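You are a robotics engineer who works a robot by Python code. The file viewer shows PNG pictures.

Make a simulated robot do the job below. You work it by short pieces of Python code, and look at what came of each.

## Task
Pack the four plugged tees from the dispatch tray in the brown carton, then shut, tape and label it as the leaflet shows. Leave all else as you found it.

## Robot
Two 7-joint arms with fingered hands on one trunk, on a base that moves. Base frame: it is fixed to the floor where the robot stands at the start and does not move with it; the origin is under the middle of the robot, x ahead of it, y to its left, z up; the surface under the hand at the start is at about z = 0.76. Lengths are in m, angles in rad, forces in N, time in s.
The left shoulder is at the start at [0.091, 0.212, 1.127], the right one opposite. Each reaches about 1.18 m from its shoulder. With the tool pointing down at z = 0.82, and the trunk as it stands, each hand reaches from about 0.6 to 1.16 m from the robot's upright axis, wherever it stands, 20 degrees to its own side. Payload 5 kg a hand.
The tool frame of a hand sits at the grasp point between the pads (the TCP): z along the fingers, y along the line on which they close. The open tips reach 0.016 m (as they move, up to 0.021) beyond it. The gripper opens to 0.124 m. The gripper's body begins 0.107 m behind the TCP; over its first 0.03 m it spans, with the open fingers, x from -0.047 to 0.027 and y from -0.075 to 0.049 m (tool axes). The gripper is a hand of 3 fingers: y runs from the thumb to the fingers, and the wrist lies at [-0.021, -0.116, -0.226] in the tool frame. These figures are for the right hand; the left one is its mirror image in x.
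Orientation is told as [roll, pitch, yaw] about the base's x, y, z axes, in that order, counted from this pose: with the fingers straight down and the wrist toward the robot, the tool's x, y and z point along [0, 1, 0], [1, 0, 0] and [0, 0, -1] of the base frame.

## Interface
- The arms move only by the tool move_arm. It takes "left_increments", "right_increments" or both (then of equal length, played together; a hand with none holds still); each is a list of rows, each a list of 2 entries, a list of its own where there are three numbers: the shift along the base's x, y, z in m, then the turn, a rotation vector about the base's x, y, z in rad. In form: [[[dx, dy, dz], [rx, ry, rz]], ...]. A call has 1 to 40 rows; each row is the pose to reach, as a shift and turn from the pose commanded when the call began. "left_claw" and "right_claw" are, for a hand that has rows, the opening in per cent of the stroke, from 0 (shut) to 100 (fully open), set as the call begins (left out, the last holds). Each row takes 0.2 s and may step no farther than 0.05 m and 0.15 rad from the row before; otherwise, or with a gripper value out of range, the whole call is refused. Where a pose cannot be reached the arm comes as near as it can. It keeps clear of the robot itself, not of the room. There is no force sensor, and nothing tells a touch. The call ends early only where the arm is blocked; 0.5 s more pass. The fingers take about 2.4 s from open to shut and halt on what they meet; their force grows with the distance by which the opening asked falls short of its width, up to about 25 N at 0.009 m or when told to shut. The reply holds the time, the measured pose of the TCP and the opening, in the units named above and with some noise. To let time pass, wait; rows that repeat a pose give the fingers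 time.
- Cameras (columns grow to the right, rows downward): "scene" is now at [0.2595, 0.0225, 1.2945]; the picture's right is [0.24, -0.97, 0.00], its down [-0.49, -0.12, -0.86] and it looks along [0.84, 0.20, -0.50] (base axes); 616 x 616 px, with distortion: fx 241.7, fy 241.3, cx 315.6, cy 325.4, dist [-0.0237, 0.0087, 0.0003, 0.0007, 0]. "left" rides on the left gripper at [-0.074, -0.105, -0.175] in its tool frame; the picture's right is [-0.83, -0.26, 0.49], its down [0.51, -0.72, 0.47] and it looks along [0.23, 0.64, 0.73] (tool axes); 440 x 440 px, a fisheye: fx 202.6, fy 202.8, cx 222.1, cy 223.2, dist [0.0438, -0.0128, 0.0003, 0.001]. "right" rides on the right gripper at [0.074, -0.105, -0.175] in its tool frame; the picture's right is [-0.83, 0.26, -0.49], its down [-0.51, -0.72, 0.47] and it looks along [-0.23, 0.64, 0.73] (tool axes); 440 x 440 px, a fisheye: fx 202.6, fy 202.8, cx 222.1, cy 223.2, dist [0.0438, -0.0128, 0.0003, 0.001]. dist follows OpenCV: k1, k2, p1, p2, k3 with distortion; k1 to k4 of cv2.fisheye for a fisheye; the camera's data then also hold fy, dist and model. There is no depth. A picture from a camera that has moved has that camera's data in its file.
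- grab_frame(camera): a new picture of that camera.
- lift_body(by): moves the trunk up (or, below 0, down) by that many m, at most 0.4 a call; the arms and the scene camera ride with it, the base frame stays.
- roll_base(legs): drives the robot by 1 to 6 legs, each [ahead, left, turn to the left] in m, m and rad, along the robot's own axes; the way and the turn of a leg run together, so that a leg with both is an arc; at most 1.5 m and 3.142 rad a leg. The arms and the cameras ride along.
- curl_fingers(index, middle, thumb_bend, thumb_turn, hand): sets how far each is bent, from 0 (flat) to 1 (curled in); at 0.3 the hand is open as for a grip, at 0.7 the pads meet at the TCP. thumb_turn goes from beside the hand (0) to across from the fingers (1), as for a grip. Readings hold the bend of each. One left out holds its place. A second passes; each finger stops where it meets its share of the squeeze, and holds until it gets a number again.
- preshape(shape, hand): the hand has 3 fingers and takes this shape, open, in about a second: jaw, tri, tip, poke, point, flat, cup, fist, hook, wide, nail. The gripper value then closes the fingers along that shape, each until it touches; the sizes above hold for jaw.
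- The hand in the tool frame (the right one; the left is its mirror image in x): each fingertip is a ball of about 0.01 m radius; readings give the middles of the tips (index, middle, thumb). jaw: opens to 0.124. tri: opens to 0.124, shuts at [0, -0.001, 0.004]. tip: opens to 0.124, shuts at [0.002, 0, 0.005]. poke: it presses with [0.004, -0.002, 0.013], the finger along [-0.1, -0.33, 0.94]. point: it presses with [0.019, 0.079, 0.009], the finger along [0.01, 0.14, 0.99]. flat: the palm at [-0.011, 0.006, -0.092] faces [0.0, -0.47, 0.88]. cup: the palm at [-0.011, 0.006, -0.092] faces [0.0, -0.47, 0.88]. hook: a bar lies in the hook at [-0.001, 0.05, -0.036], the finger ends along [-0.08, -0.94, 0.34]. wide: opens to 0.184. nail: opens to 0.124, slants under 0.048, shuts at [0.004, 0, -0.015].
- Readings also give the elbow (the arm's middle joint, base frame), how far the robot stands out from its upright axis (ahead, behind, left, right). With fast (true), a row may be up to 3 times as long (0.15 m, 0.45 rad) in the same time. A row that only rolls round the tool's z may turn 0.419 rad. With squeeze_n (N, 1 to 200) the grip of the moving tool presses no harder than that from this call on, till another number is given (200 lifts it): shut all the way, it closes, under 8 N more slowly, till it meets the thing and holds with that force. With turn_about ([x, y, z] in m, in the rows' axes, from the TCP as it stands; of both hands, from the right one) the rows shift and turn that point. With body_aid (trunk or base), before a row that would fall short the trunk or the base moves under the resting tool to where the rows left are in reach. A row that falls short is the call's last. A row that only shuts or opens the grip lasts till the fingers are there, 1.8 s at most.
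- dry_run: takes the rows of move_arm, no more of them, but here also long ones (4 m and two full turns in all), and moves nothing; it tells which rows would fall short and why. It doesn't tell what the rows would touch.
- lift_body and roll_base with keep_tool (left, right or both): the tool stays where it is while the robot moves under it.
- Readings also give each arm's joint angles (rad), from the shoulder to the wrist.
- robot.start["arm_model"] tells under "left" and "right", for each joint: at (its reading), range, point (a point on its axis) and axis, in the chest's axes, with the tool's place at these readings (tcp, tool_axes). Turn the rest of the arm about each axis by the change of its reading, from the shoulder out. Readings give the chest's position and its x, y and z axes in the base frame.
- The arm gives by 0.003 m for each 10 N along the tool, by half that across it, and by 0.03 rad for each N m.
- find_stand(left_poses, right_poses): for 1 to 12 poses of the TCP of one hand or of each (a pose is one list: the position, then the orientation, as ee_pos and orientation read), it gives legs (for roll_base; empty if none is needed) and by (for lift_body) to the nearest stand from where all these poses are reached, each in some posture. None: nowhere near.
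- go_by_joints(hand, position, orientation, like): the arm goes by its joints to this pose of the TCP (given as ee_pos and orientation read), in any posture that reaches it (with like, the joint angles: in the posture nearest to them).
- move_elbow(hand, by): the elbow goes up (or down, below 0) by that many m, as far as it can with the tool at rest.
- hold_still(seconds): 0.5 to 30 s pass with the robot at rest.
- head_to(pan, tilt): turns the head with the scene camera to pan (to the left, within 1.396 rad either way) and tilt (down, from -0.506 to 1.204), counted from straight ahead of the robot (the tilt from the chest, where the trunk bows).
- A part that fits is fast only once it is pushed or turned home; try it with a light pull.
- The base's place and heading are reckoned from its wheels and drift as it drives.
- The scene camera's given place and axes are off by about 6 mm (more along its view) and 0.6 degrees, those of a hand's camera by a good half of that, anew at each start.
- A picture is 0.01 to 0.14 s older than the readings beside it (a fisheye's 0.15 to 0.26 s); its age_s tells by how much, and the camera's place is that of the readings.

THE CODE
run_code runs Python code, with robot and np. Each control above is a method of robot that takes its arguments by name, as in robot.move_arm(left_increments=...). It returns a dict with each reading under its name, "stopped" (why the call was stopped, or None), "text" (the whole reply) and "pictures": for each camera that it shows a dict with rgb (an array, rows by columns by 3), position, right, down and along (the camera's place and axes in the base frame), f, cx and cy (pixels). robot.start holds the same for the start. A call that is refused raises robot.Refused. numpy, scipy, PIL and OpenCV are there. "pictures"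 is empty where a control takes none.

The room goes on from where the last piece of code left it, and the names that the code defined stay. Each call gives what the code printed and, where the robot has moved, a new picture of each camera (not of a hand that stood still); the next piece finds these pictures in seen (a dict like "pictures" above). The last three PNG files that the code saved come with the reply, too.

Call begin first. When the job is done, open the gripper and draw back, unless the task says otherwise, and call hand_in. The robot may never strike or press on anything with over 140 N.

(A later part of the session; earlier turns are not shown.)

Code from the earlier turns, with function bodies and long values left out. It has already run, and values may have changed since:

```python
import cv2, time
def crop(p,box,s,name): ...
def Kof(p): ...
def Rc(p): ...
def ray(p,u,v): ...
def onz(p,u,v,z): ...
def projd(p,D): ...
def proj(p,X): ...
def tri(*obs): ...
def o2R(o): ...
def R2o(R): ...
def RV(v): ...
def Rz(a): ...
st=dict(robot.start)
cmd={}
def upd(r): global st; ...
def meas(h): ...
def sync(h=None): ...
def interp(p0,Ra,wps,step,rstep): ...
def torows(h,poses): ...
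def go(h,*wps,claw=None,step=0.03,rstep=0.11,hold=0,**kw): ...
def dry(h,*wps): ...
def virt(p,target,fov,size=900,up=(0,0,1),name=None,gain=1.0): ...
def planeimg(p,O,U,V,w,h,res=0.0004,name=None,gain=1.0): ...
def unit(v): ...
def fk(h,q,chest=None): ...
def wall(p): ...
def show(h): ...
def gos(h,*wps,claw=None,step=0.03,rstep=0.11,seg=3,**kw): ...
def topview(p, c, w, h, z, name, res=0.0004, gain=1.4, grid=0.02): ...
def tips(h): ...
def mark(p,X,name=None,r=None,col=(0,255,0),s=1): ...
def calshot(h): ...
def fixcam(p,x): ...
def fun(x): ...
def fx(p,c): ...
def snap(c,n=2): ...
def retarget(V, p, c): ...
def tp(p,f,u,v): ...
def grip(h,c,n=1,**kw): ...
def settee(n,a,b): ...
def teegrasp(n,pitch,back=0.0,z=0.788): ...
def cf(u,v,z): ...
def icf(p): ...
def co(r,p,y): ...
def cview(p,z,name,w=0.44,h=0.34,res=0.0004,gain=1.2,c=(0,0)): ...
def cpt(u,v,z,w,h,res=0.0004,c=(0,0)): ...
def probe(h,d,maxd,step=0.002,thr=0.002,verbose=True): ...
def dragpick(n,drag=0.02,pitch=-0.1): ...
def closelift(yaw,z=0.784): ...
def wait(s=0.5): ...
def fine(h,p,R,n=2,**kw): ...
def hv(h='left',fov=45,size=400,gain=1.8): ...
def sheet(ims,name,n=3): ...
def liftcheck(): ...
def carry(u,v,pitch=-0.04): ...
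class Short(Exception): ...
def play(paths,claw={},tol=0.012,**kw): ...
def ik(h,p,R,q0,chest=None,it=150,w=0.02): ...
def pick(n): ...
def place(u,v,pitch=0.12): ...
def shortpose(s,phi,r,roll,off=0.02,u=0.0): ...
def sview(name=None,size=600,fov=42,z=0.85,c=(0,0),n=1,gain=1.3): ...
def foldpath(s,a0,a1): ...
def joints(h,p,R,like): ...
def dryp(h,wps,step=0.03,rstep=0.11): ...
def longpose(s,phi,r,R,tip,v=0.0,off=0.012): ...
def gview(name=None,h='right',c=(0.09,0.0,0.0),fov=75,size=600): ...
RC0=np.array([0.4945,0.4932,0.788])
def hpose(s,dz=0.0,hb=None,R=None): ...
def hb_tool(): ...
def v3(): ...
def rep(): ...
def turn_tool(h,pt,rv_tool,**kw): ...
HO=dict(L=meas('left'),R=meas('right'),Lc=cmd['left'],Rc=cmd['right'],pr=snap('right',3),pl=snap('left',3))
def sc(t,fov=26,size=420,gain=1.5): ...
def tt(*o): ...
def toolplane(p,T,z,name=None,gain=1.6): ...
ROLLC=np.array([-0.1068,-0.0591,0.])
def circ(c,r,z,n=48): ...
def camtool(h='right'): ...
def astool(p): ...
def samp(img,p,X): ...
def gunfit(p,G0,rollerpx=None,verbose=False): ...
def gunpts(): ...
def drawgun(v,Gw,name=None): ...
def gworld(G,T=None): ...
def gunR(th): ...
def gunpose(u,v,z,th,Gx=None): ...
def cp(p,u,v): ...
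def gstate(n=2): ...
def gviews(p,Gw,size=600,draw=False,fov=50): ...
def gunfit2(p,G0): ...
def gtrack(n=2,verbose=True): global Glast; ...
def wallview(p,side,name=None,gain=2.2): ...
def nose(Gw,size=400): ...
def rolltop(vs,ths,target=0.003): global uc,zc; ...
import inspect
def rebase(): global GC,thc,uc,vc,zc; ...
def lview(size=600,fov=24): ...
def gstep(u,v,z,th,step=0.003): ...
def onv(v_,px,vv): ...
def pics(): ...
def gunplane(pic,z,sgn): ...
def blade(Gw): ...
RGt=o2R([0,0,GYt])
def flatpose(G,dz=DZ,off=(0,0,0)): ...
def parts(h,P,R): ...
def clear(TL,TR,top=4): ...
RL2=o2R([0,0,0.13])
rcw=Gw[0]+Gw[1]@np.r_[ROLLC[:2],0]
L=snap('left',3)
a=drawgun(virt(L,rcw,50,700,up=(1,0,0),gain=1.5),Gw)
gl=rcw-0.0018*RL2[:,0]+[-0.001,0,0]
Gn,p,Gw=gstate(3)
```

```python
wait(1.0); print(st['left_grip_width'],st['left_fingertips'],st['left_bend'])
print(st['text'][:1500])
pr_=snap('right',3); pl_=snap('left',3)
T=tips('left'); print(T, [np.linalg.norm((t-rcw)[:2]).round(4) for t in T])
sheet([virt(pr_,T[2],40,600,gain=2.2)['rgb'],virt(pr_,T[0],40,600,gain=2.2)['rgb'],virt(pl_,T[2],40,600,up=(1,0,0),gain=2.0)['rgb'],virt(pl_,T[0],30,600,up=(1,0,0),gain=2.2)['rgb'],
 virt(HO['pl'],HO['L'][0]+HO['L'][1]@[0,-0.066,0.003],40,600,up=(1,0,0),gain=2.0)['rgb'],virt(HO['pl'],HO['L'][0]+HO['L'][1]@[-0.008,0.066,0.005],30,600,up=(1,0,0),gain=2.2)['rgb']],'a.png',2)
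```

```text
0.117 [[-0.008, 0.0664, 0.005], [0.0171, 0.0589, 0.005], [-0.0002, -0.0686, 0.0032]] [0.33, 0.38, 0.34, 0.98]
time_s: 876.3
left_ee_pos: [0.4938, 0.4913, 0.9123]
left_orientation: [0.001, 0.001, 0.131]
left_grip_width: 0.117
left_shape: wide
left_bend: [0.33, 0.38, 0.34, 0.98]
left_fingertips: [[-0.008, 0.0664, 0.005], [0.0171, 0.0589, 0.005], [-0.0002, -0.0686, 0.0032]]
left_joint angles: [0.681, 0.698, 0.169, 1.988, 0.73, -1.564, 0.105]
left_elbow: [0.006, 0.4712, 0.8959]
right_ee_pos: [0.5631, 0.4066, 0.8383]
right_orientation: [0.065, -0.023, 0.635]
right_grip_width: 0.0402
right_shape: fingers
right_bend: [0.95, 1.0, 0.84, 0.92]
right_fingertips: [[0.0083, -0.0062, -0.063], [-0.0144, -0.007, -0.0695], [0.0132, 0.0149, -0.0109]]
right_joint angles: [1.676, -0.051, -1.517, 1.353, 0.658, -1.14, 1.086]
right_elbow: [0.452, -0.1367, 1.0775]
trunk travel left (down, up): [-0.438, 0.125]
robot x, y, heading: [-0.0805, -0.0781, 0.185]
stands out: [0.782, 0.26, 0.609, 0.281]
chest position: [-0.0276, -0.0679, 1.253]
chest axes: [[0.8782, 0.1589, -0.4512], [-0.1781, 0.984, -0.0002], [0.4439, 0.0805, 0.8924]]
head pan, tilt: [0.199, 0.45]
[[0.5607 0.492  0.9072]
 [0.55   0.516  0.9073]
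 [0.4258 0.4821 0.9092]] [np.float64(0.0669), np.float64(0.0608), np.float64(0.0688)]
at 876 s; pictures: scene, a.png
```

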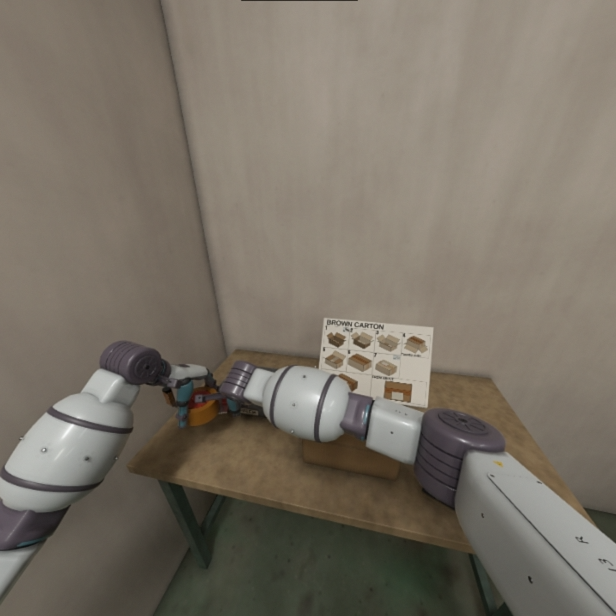

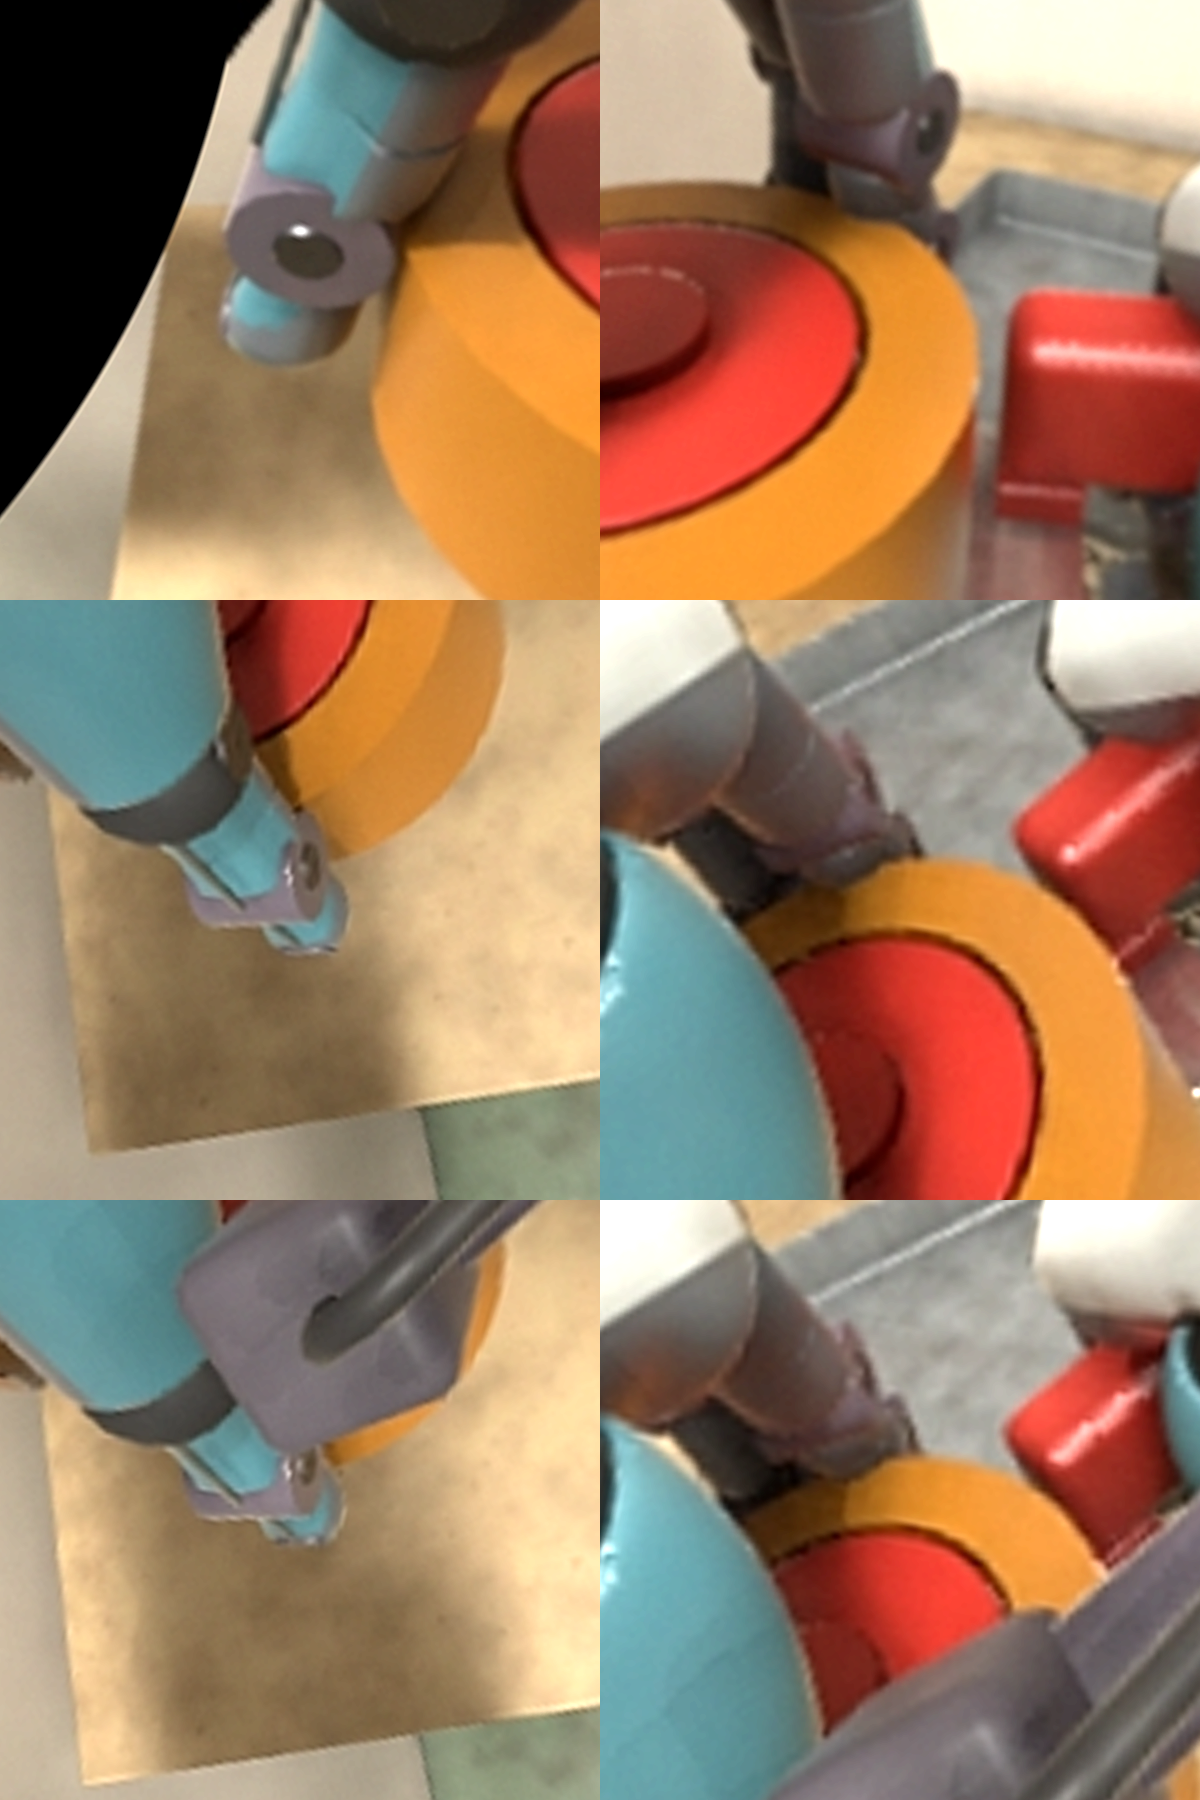

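```python
pl0=snap('left',3)
upd(robot.curl_fingers(hand='right',index=0.8,middle=0.8,thumb_bend=0.72)); wait(0.7)
print(st['right_bend'],st['right_fingertips'],st['left_grip_width'],st['left_fingertips']); show('right'); show('left')
pl1=snap('left',3)
sheet([virt(x,rcw+[0.03,-0.04,0],60,700,up=(1,0,0),gain=1.8)['rgb'] for x in (pl0,pl1)],'a.png',2)
```

```text
[0.88, 0.85, 0.73, 1.0] [[0.0082, -0.0092, -0.0452], [-0.0142, -0.0105, -0.0348], [0.0121, -0.0066, 0.0005]] 0.1168 [[-0.008, 0.0664, 0.005], [0.0161, 0.0577, 0.0062], [0.0012, -0.0674, 0.0027]]
right [0.564  0.4079 0.8388] [ 0.072 -0.028  0.634] w 0.0304 err [ 0.0006  0.0008 -0.0002] q [1.674, -0.049, -1.515, 1.353, 0.656, -1.138, 1.087] elb [0.4551, -0.1349, 1.0752] 
left [0.4931 0.4904 0.9103] [0.001 0.002 0.13 ] w 0.1168 err [0.0009 0.0021 0.0005] q [0.679, 0.698, 0.169, 1.986, 0.731, -1.56, 0.101] elb [0.0044, 0.4696, 0.8959] wall 0.192 0.231
at 878 s; pictures: scene, right, a.png
```

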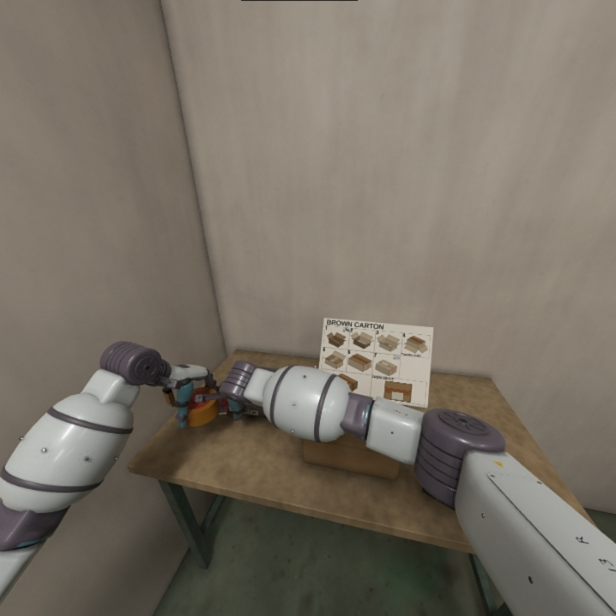

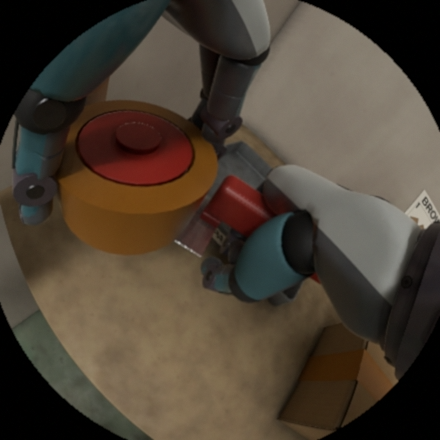

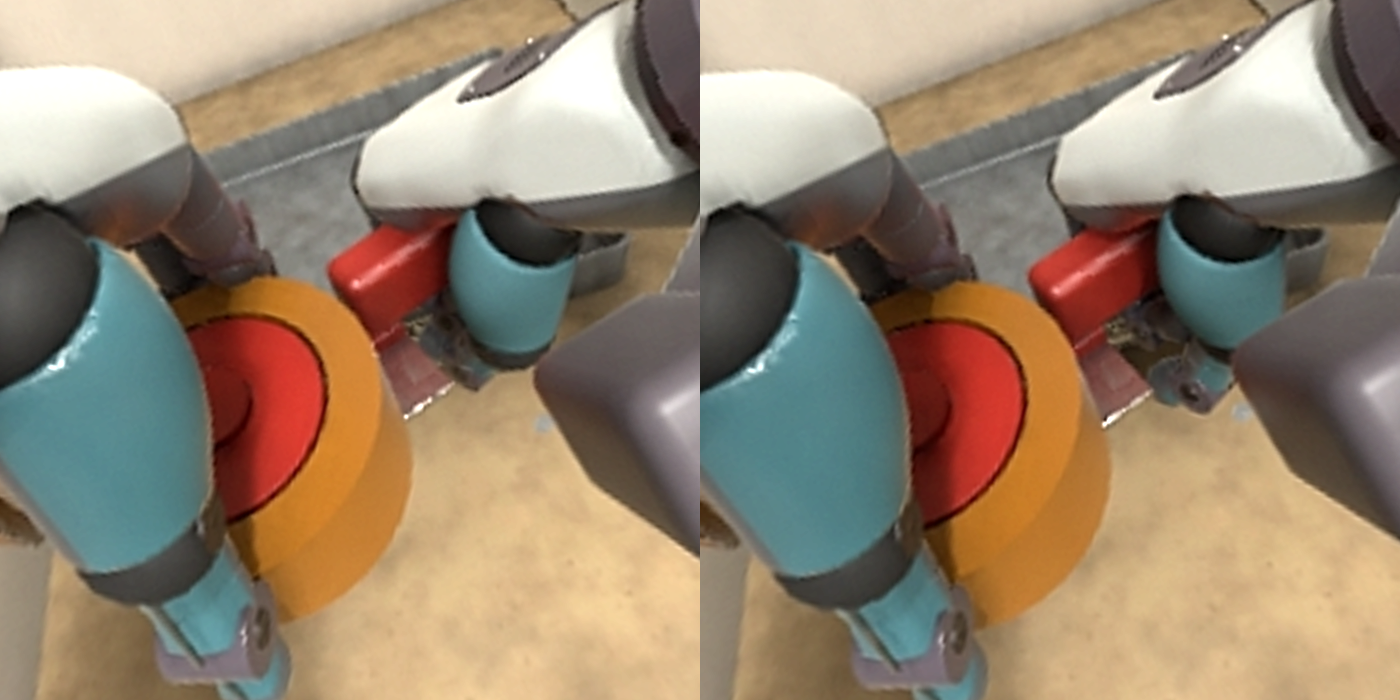

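```python
upd(robot.curl_fingers(hand='right',index=0.68,middle=0.68,thumb_bend=0.55)); wait(1.0)
print(st['right_bend'],st['right_fingertips'],st['left_grip_width'],st['left_fingertips'])
pl2=snap('left',3); wait(1.5); pl3=snap('left',3); print(st['right_bend'],st['left_grip_width'],st['left_fingertips'])
sheet([virt(x,rcw+[0.03,-0.04,0],60,600,up=(1,0,0),gain=1.8)['rgb'] for x in (pl1,pl2,pl3)],'a.png',3)
```

```text
[0.8, 0.7, 0.57, 0.97] [[0.0093, -0.0086, -0.0177], [-0.0156, 0.011, 0.004], [0.0094, -0.0356, 0.0034]] 0.1171 [[-0.007, 0.067, 0.0049], [0.0158, 0.056, 0.0059], [0.0004, -0.0724, 0.0018]]
[0.73, 0.69, 0.57, 0.97] 0.1144 [[-0.0077, 0.066, 0.0051], [0.0153, 0.0548, 0.0066], [0.0012, -0.0759, 0.0004]]
at 882 s; pictures: scene, right, a.png
```

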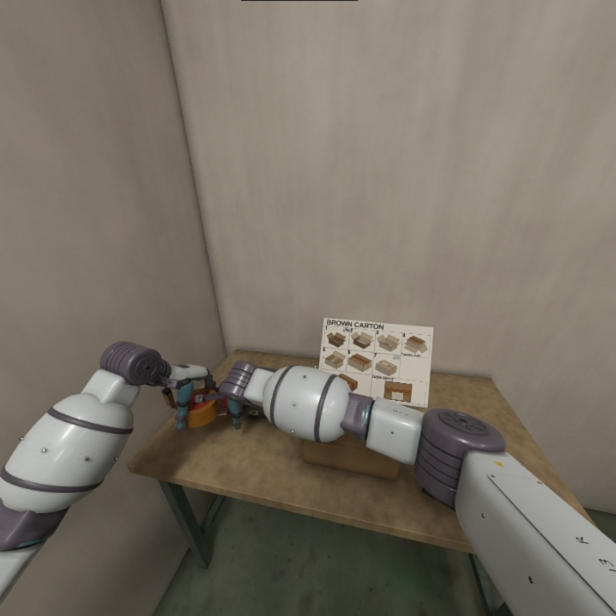

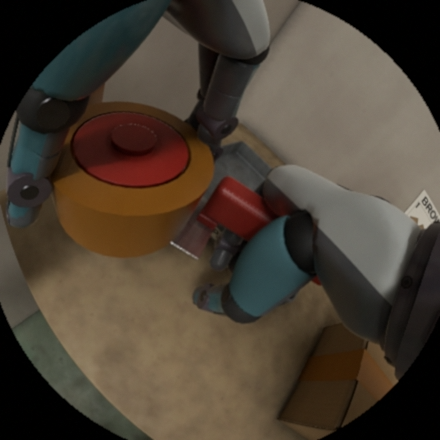

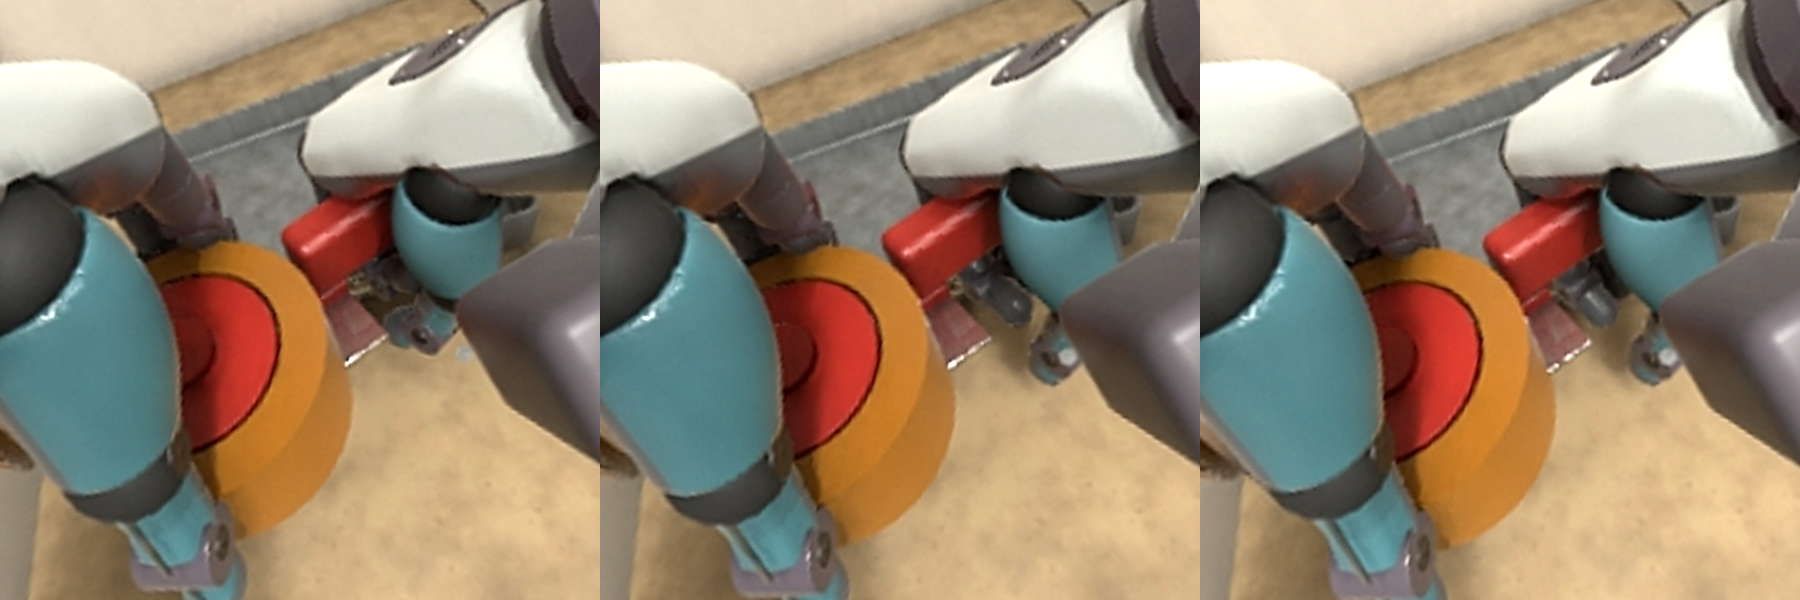

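```python
for i in range(3):
    wait(0.7); print(st['right_bend'],st['right_fingertips'][0],st['left_grip_width'],st['left_fingertips'],st['left_bend'])
pr4=snap('right',3); pl4=snap('left',3)
T=tips('left')
sheet([virt(pr_,T[2],50,600,gain=2.2)['rgb'],virt(pr4,T[2],50,600,gain=2.2)['rgb'],virt(HO['pr'],HO['L'][0]+HO['L'][1]@[0,-0.066,0.003],50,600,gain=2.2)['rgb'],
       virt(pl3,rcw+[0.03,-0.04,0],60,600,up=(1,0,0),gain=1.8)['rgb'],virt(pl4,rcw+[0.03,-0.04,0],60,600,up=(1,0,0),gain=1.8)['rgb']],'a.png',3)
```

```text
[0.7, 0.69, 0.57, 0.97] [0.0087, 0.0112, 0.0043] 0.1169 [[-0.0077, 0.066, 0.0051], [0.016, 0.0546, 0.006], [-0.0003, -0.0709, 0.0025]] [0.32, 0.4, 0.35, 0.98]
[0.67, 0.69, 0.57, 0.97] [0.0093, 0.0121, 0.0052] 0.1145 [[-0.0088, 0.0678, 0.0051], [0.0164, 0.0575, 0.0067], [-0.0002, -0.0736, 0.0018]] [0.32, 0.39, 0.16, 0.97]
[0.66, 0.69, 0.57, 0.97] [0.0079, 0.0153, 0.0054] 0.1144 [[-0.0088, 0.0678, 0.0051], [0.0164, 0.0575, 0.0067], [-0.0002, -0.0736, 0.0018]] [0.32, 0.39, 0.17, 0.97]
at 884 s; pictures: scene, right, a.png
```

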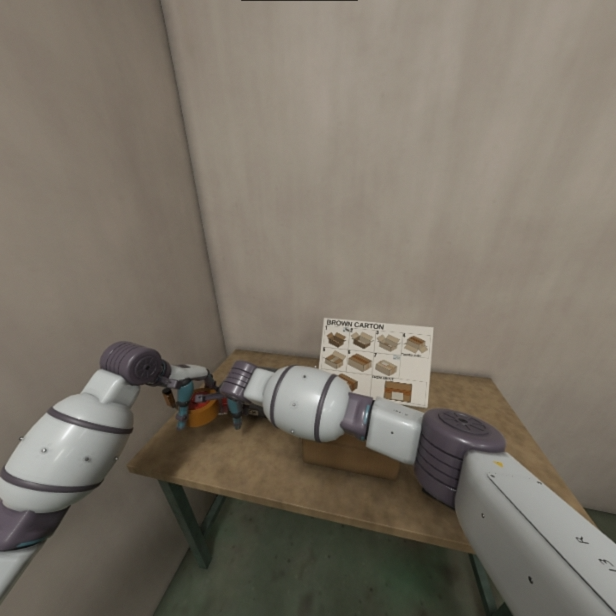

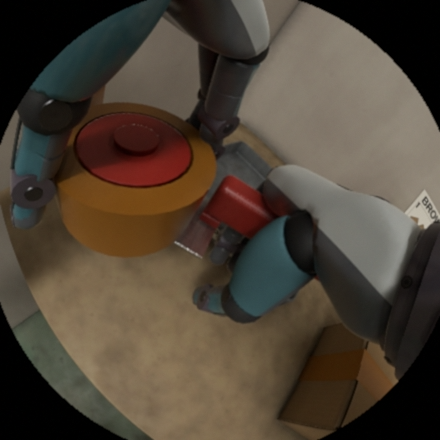

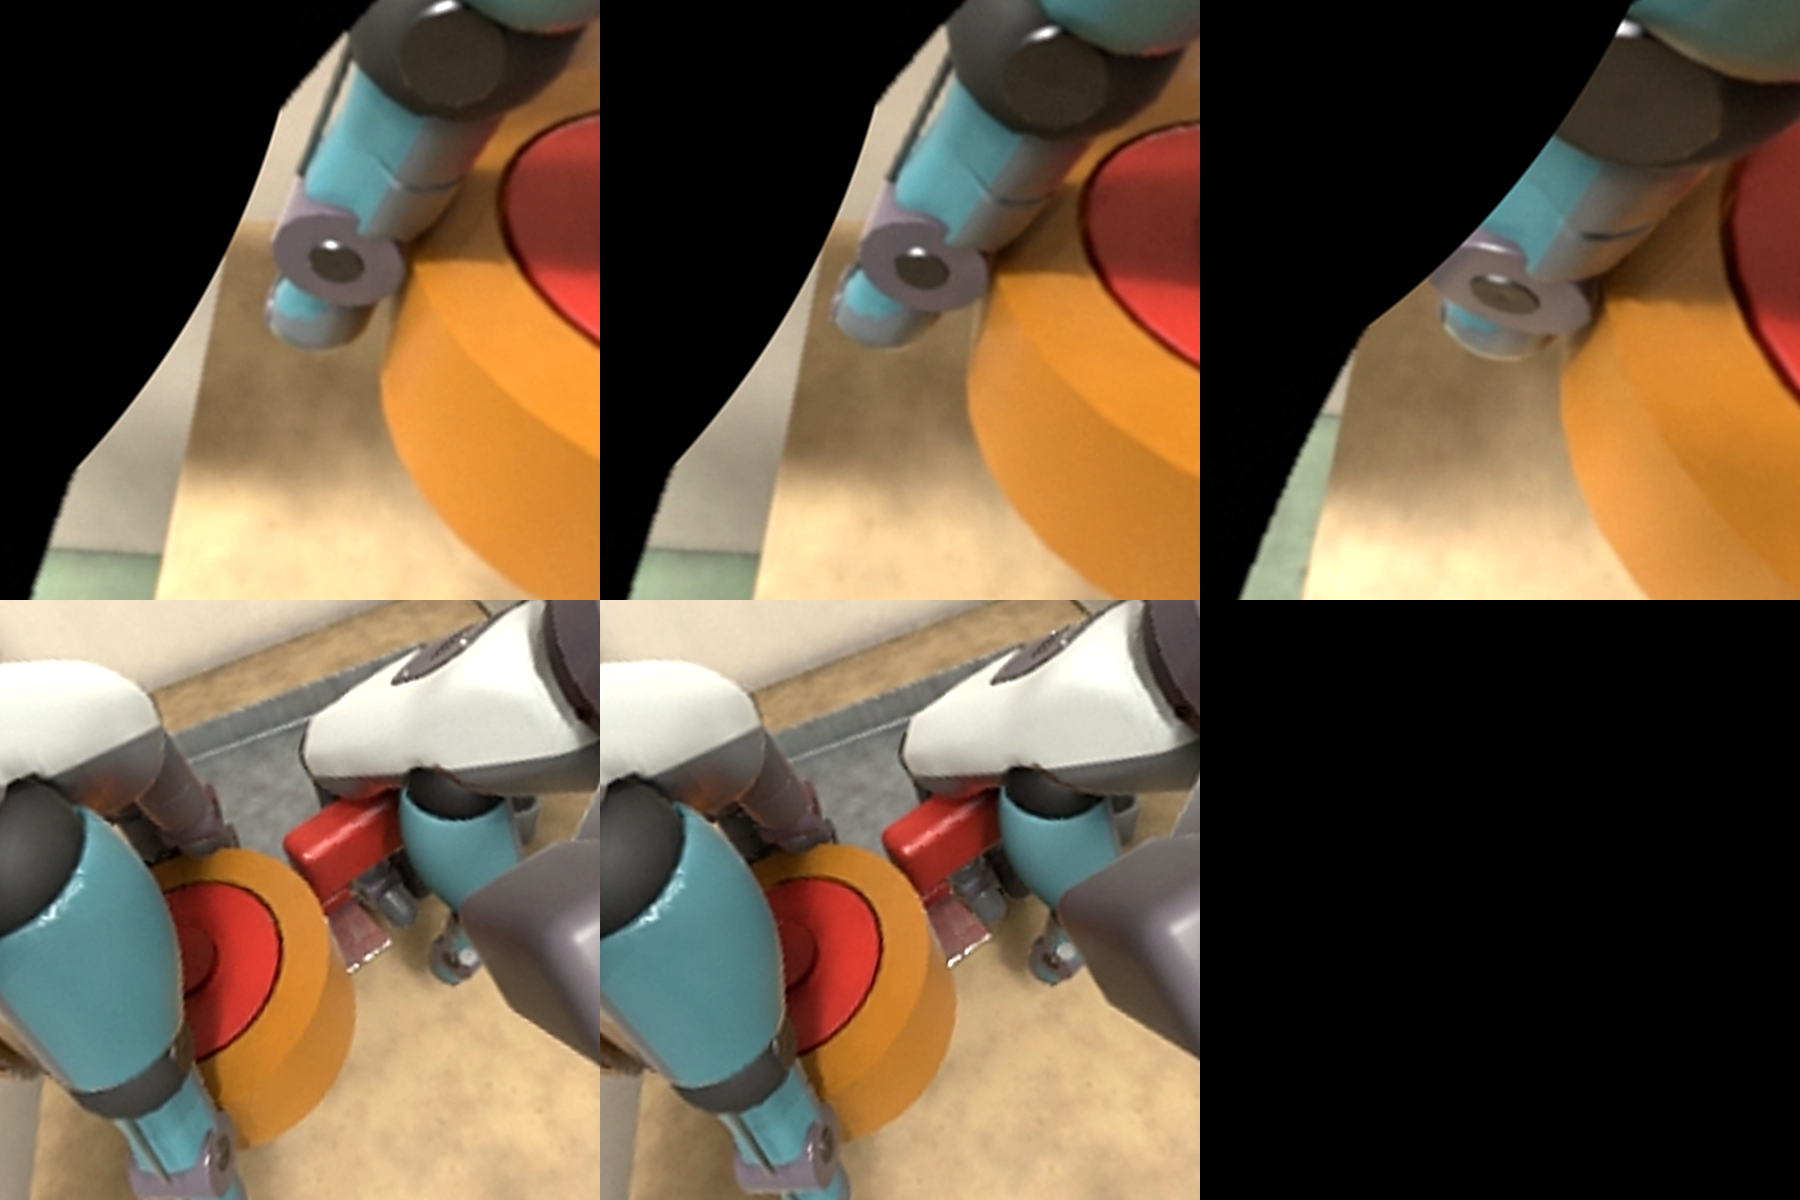

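```python
upd(robot.curl_fingers(hand='right',index=0.35,middle=0.35,thumb_bend=0.35)); 
for i in range(6):
    print(st['right_bend'],st['right_fingertips'],st['left_grip_width'],st['left_fingertips'][2])
    if min(st['right_fingertips'][0][1],st['right_fingertips'][1][1])>0.05: break
    wait(0.6)
P,R=cmd['right']; d=-RGt[:,0]
if min(st['right_fingertips'][0][1],st['right_fingertips'][1][1])>0.05:
    go('right',(P+0.02*d+[0,0,0.012],R),(P+0.06*d+[0,0,0.03],R),(P+0.11*d+[0,0,0.10],R),step=0.015)
show('right'); show('left'); print(st['left_fingertips'])
pl4=snap('left',2); pr4=snap('right',2)
sheet([virt(pl4,rcw+[0.03,-0.04,0],70,700,up=(1,0,0),gain=1.8)['rgb'],virt(pr4,rcw,70,700,gain=1.8)['rgb']],'a.png',2)
```

```text
[0.36, 0.4, 0.35, 0.94] [[0.0089, 0.0618, 0.0059], [-0.0148, 0.0554, 0.0062], [0.0088, -0.0666, 0.0036]] 0.1142 [-0.0004, -0.0716, 0.0016]
right [0.621  0.3113 0.9376] [ 0.072 -0.026  0.633] w 0.115 err [ 0.0017 -0.0011 -0.0014] q [1.787, 0.155, -1.431, 1.534, 0.813, -1.199, 0.993] elb [0.4909, -0.2302, 1.1311] 
left [0.4931 0.4904 0.9101] [0.001 0.004 0.131] w 0.1181 err [0.0009 0.0021 0.0003] q [0.679, 0.698, 0.169, 1.988, 0.73, -1.562, 0.103] elb [0.0068, 0.4699, 0.8959] wall 0.193 0.232
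[[-0.008, 0.067, 0.0043], [0.0146, 0.0571, 0.0057], [-0.0007, -0.0681, 0.0028]]
at 888 s; pictures: scene, right, left, a.png
```

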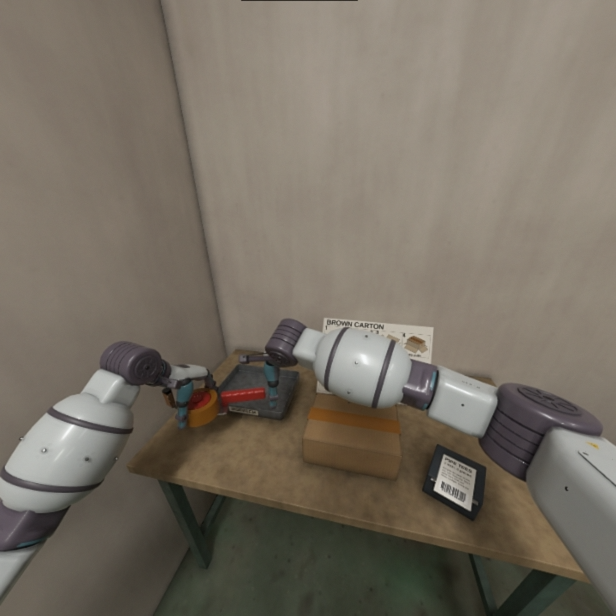

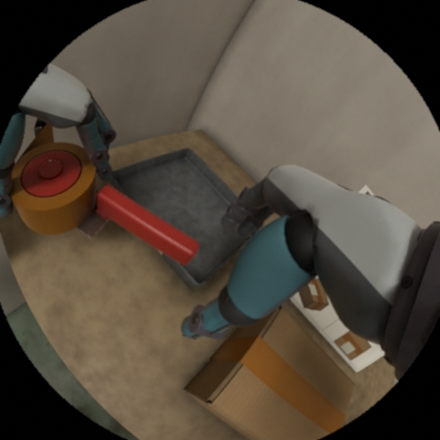

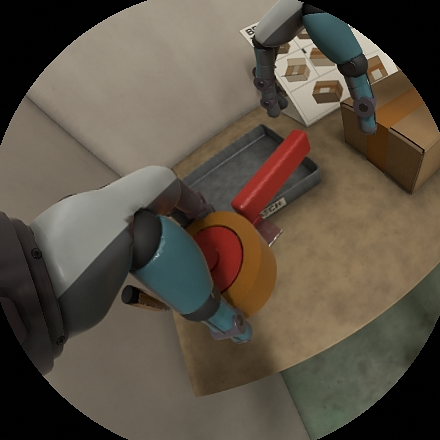

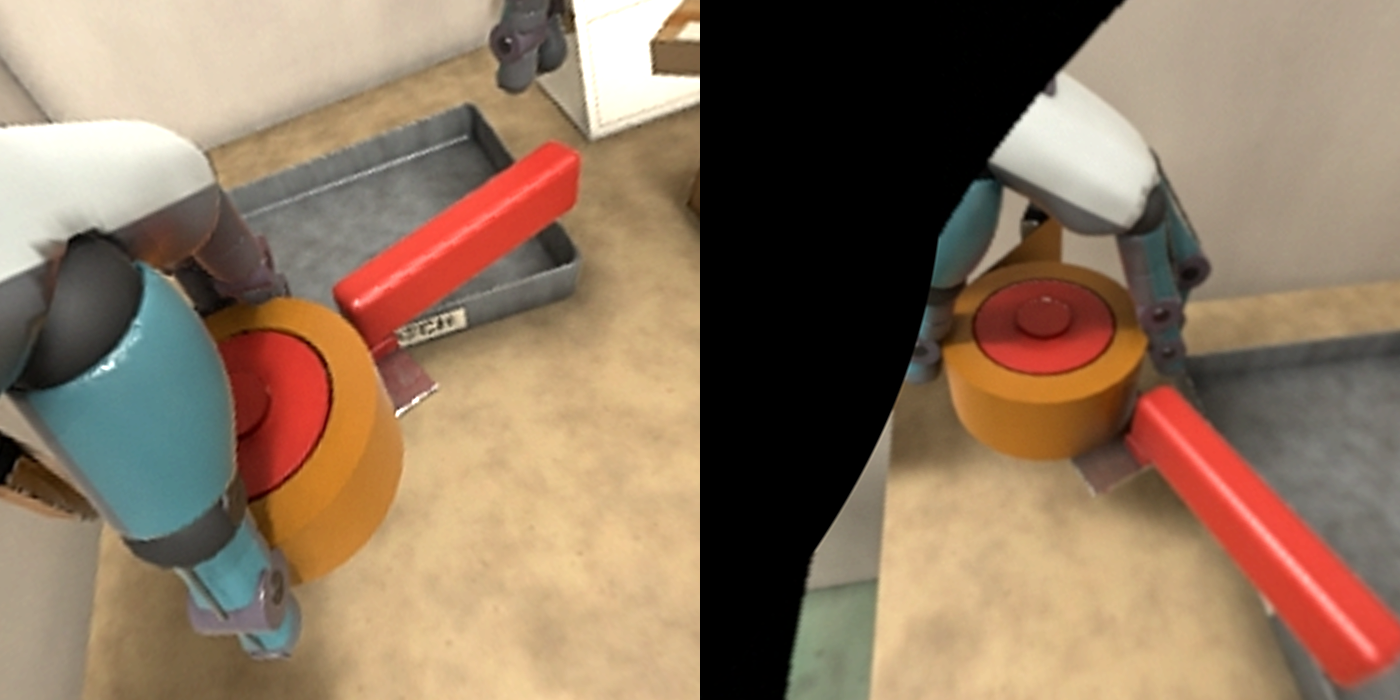

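```python
P,R=cmd['left']; off=np.array([-0.006,-0.001,0])
print(gos('left',(P+off+[0,0,-0.075],R),step=0.01,seg=4)); show('left')
pl4=snap('left',2); pr4=snap('right',2)
tg=np.array([0.59,0.38,0.81])
A_=virt(pl4,tg,50,700,up=(1,0,0),gain=1.8); B_=virt(pr4,tg,60,700,gain=1.8)
sheet([A_['rgb'],B_['rgb']],'a.png',2)
```

```text
True
left [0.4873 0.4893 0.8347] [0.001 0.004 0.129] w 0.1181 err [ 0.0011  0.002  -0.0001] q [0.571, 0.656, 0.164, 1.95, 0.681, -1.426, 0.063] elb [-0.028, 0.4499, 0.8731] wall 0.208 0.232
at 891 s; pictures: scene, left, a.png
```

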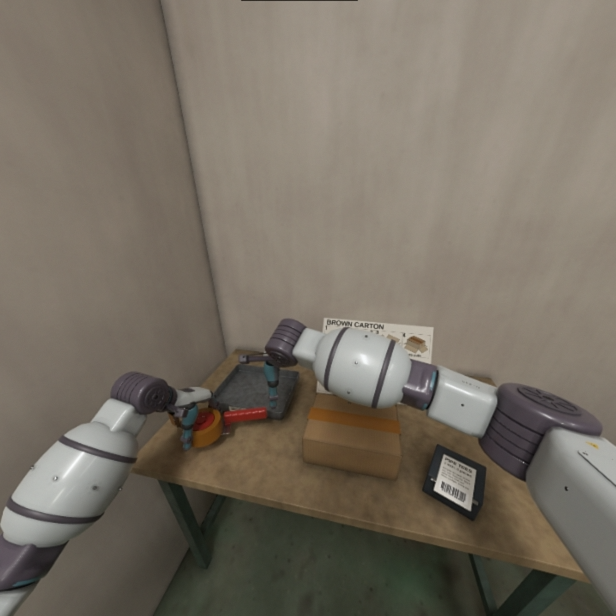

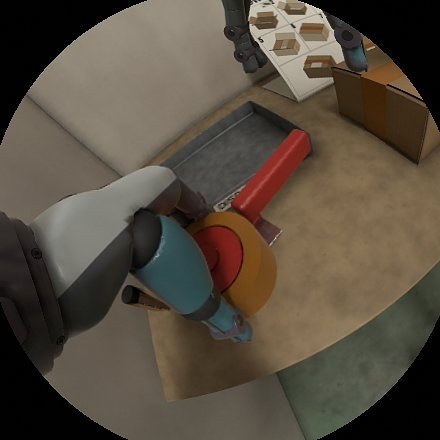

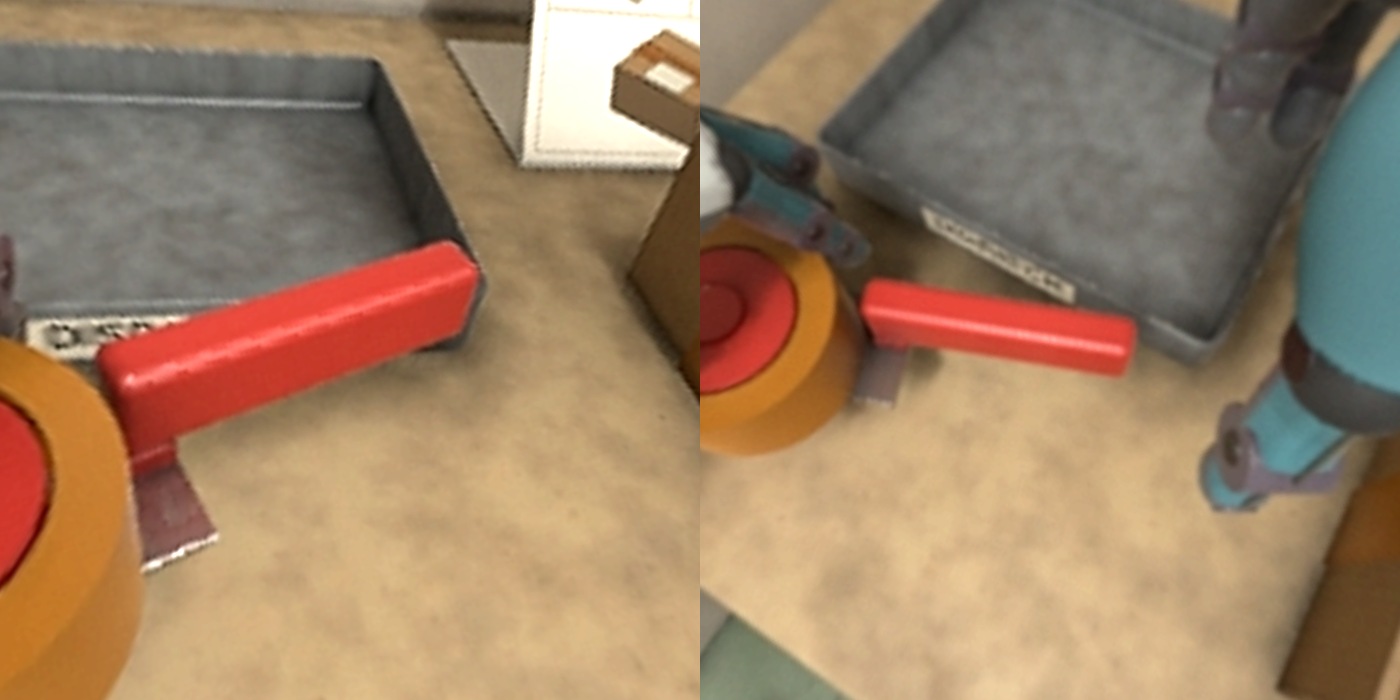

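```python
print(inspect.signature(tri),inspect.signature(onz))
def tri2(obs):
    A=np.zeros((3,3)); b_=np.zeros(3)
    for pic,(u,v) in obs:
        d=ray(pic,u,v); M=np.eye(3)-np.outer(d,d); A+=M; b_+=M@pic['position']
    X=np.linalg.solve(A,b_); return X,[np.linalg.norm(np.cross(X-pic['position'],ray(pic,*px))).round(4) for pic,px in obs]
def onz2(pic,px,z):
    d=ray(pic,*px); return pic['position']+d*(z-pic['position'][2])/d[2]
bt,e=tri2([(A_,(455,240)),(B_,(436,322))]); print('butt far-top corner',bt,e,icf(bt))
bs,e=tri2([(A_,(100,347)),(B_,(165,280))]); print('handle base far-top',bs,e,icf(bs))
for px in [(500,342),(125,143),(300,248)]: print('tray rim',icf(onz2(B_,px,0.798)).round(3))
```

```text
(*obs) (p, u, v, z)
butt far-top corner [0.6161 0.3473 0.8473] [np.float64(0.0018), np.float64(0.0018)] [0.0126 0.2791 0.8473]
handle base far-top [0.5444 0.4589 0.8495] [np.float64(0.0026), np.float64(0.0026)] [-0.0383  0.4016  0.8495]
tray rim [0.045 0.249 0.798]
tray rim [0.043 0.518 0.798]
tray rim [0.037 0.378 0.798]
at 891 s; pictures: none, as the robot has not moved
```

```python
P,R=cmd['left']
go('left',(P+[0.005,0.001,-0.035],R),step=0.008); 
for dz in (0.005,0.003,0.003):
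    P,R=cmd['left']; go('left',(P+[0,0,-dz],R),hold=1); print(meas('left')[0],(meas('left')[0]-cmd['left'][0]).round(4),st['left_fingertips'])
pr4=snap('right',2); pl4=snap('left',2)
sheet([virt(pl4,tg,60,700,up=(1,0,0),gain=1.8)['rgb'],virt(pr4,[0.52,0.48,0.78],50,700,gain=2.0)['rgb']],'a.png',2)
```

```text
[0.4912 0.4913 0.7945] [ 0.      0.003  -0.0003] [[-0.008, 0.067, 0.0043], [0.0146, 0.0571, 0.0057], [-0.0007, -0.0681, 0.0028]]
[0.4926 0.4909 0.7922] [0.0014 0.0026 0.0004] [[-0.008, 0.067, 0.0043], [0.0146, 0.0571, 0.0057], [-0.0007, -0.0681, 0.0028]]
[0.4937 0.4906 0.7903] [0.0025 0.0023 0.0015] [[-0.008, 0.067, 0.0043], [0.0165, 0.0565, 0.007], [-0.0007, -0.0681, 0.0028]]
at 894 s; pictures: scene, left, a.png
```

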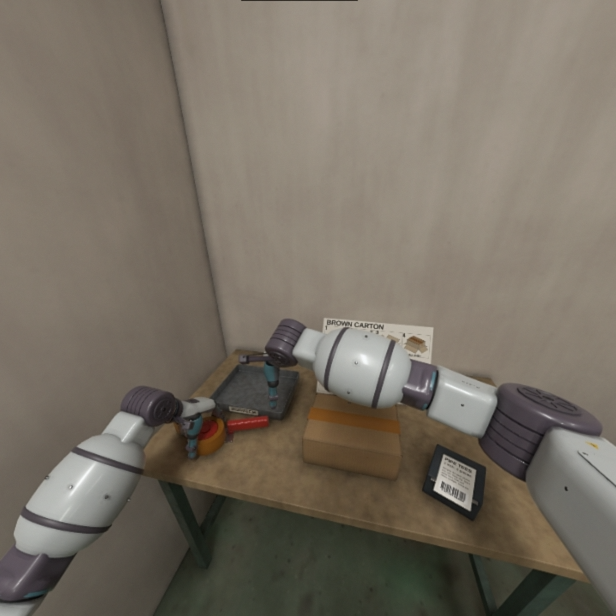

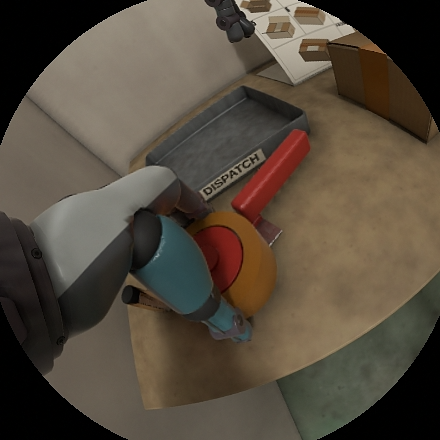

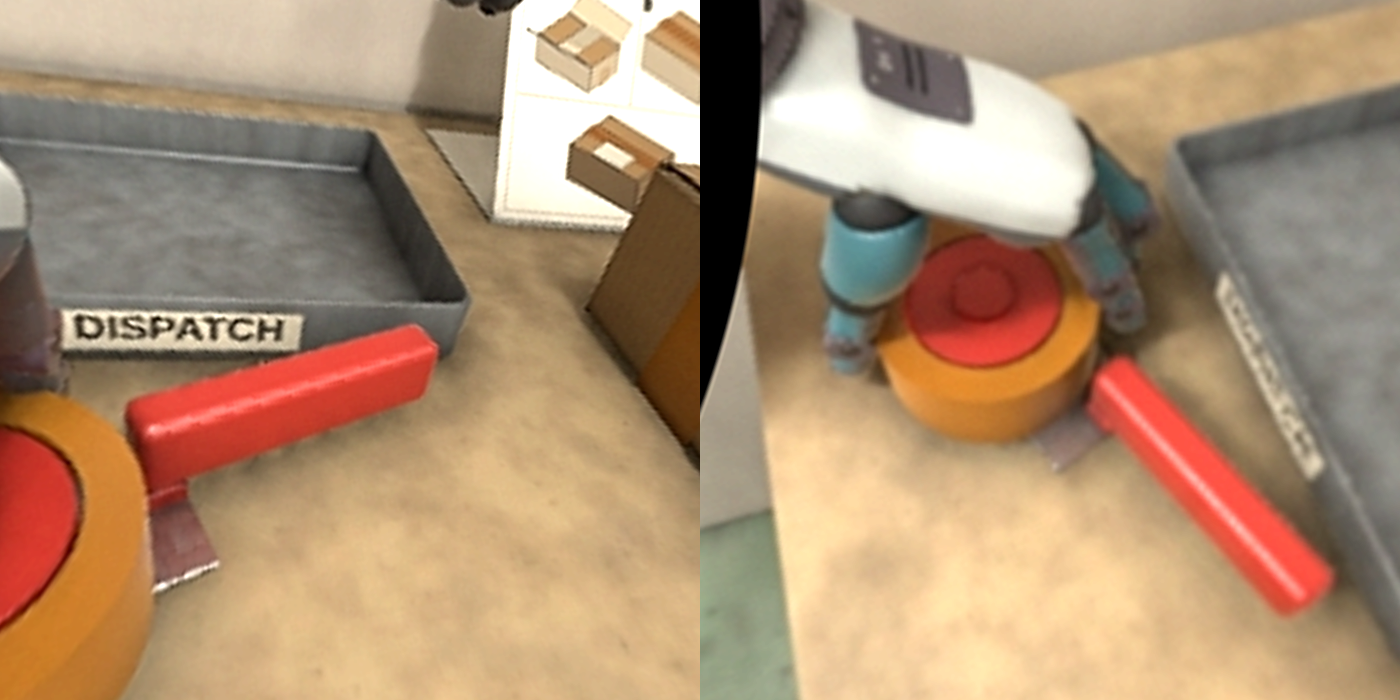

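```python
P,R=cmd['left']; go('left',(P+[0,0,-0.0015],R),hold=1); print(meas('left')[0],(meas('left')[0]-cmd['left'][0]).round(4))
print(grip('left',78,3)); wait(1.0); print(st['left_fingertips'])
P,R=cmd['left']
print(gos('left',(P+[0,0,0.06],R),step=0.012,seg=5),gos('left',(P+[0.02,0.0,0.16],R),step=0.025)); wait(0.5); show('left')
pl4=snap('left',3); 
Gt=(RC0-RGt@np.r_[ROLLC[:2],0],RGt)
sheet([drawgun(virt(pl4,[0.52,0.48,0.78],60,800,up=(1,0,0),gain=1.8),Gt),drawgun(virt(snap('right',3),[0.52,0.48,0.78],60,800,gain=2.0),Gt)],'a.png',2)
```

```text
[0.4937 0.4906 0.7901] [0.0025 0.0023 0.0028]
0.1437
[[-0.0078, 0.0813, -0.0018], [0.0163, 0.0804, -0.0003], [-0.0002, -0.0817, -0.0039]]
True True
left [0.5125 0.4905 0.9482] [-0.001  0.002  0.129] w 0.1437 err [0.0013 0.0022 0.0009] q [0.784, 0.712, 0.129, 1.962, 0.744, -1.616, 0.122] elb [0.0399, 0.4807, 0.9116] wall 0.188 0.234
at 902 s; pictures: scene, left, a.png
```

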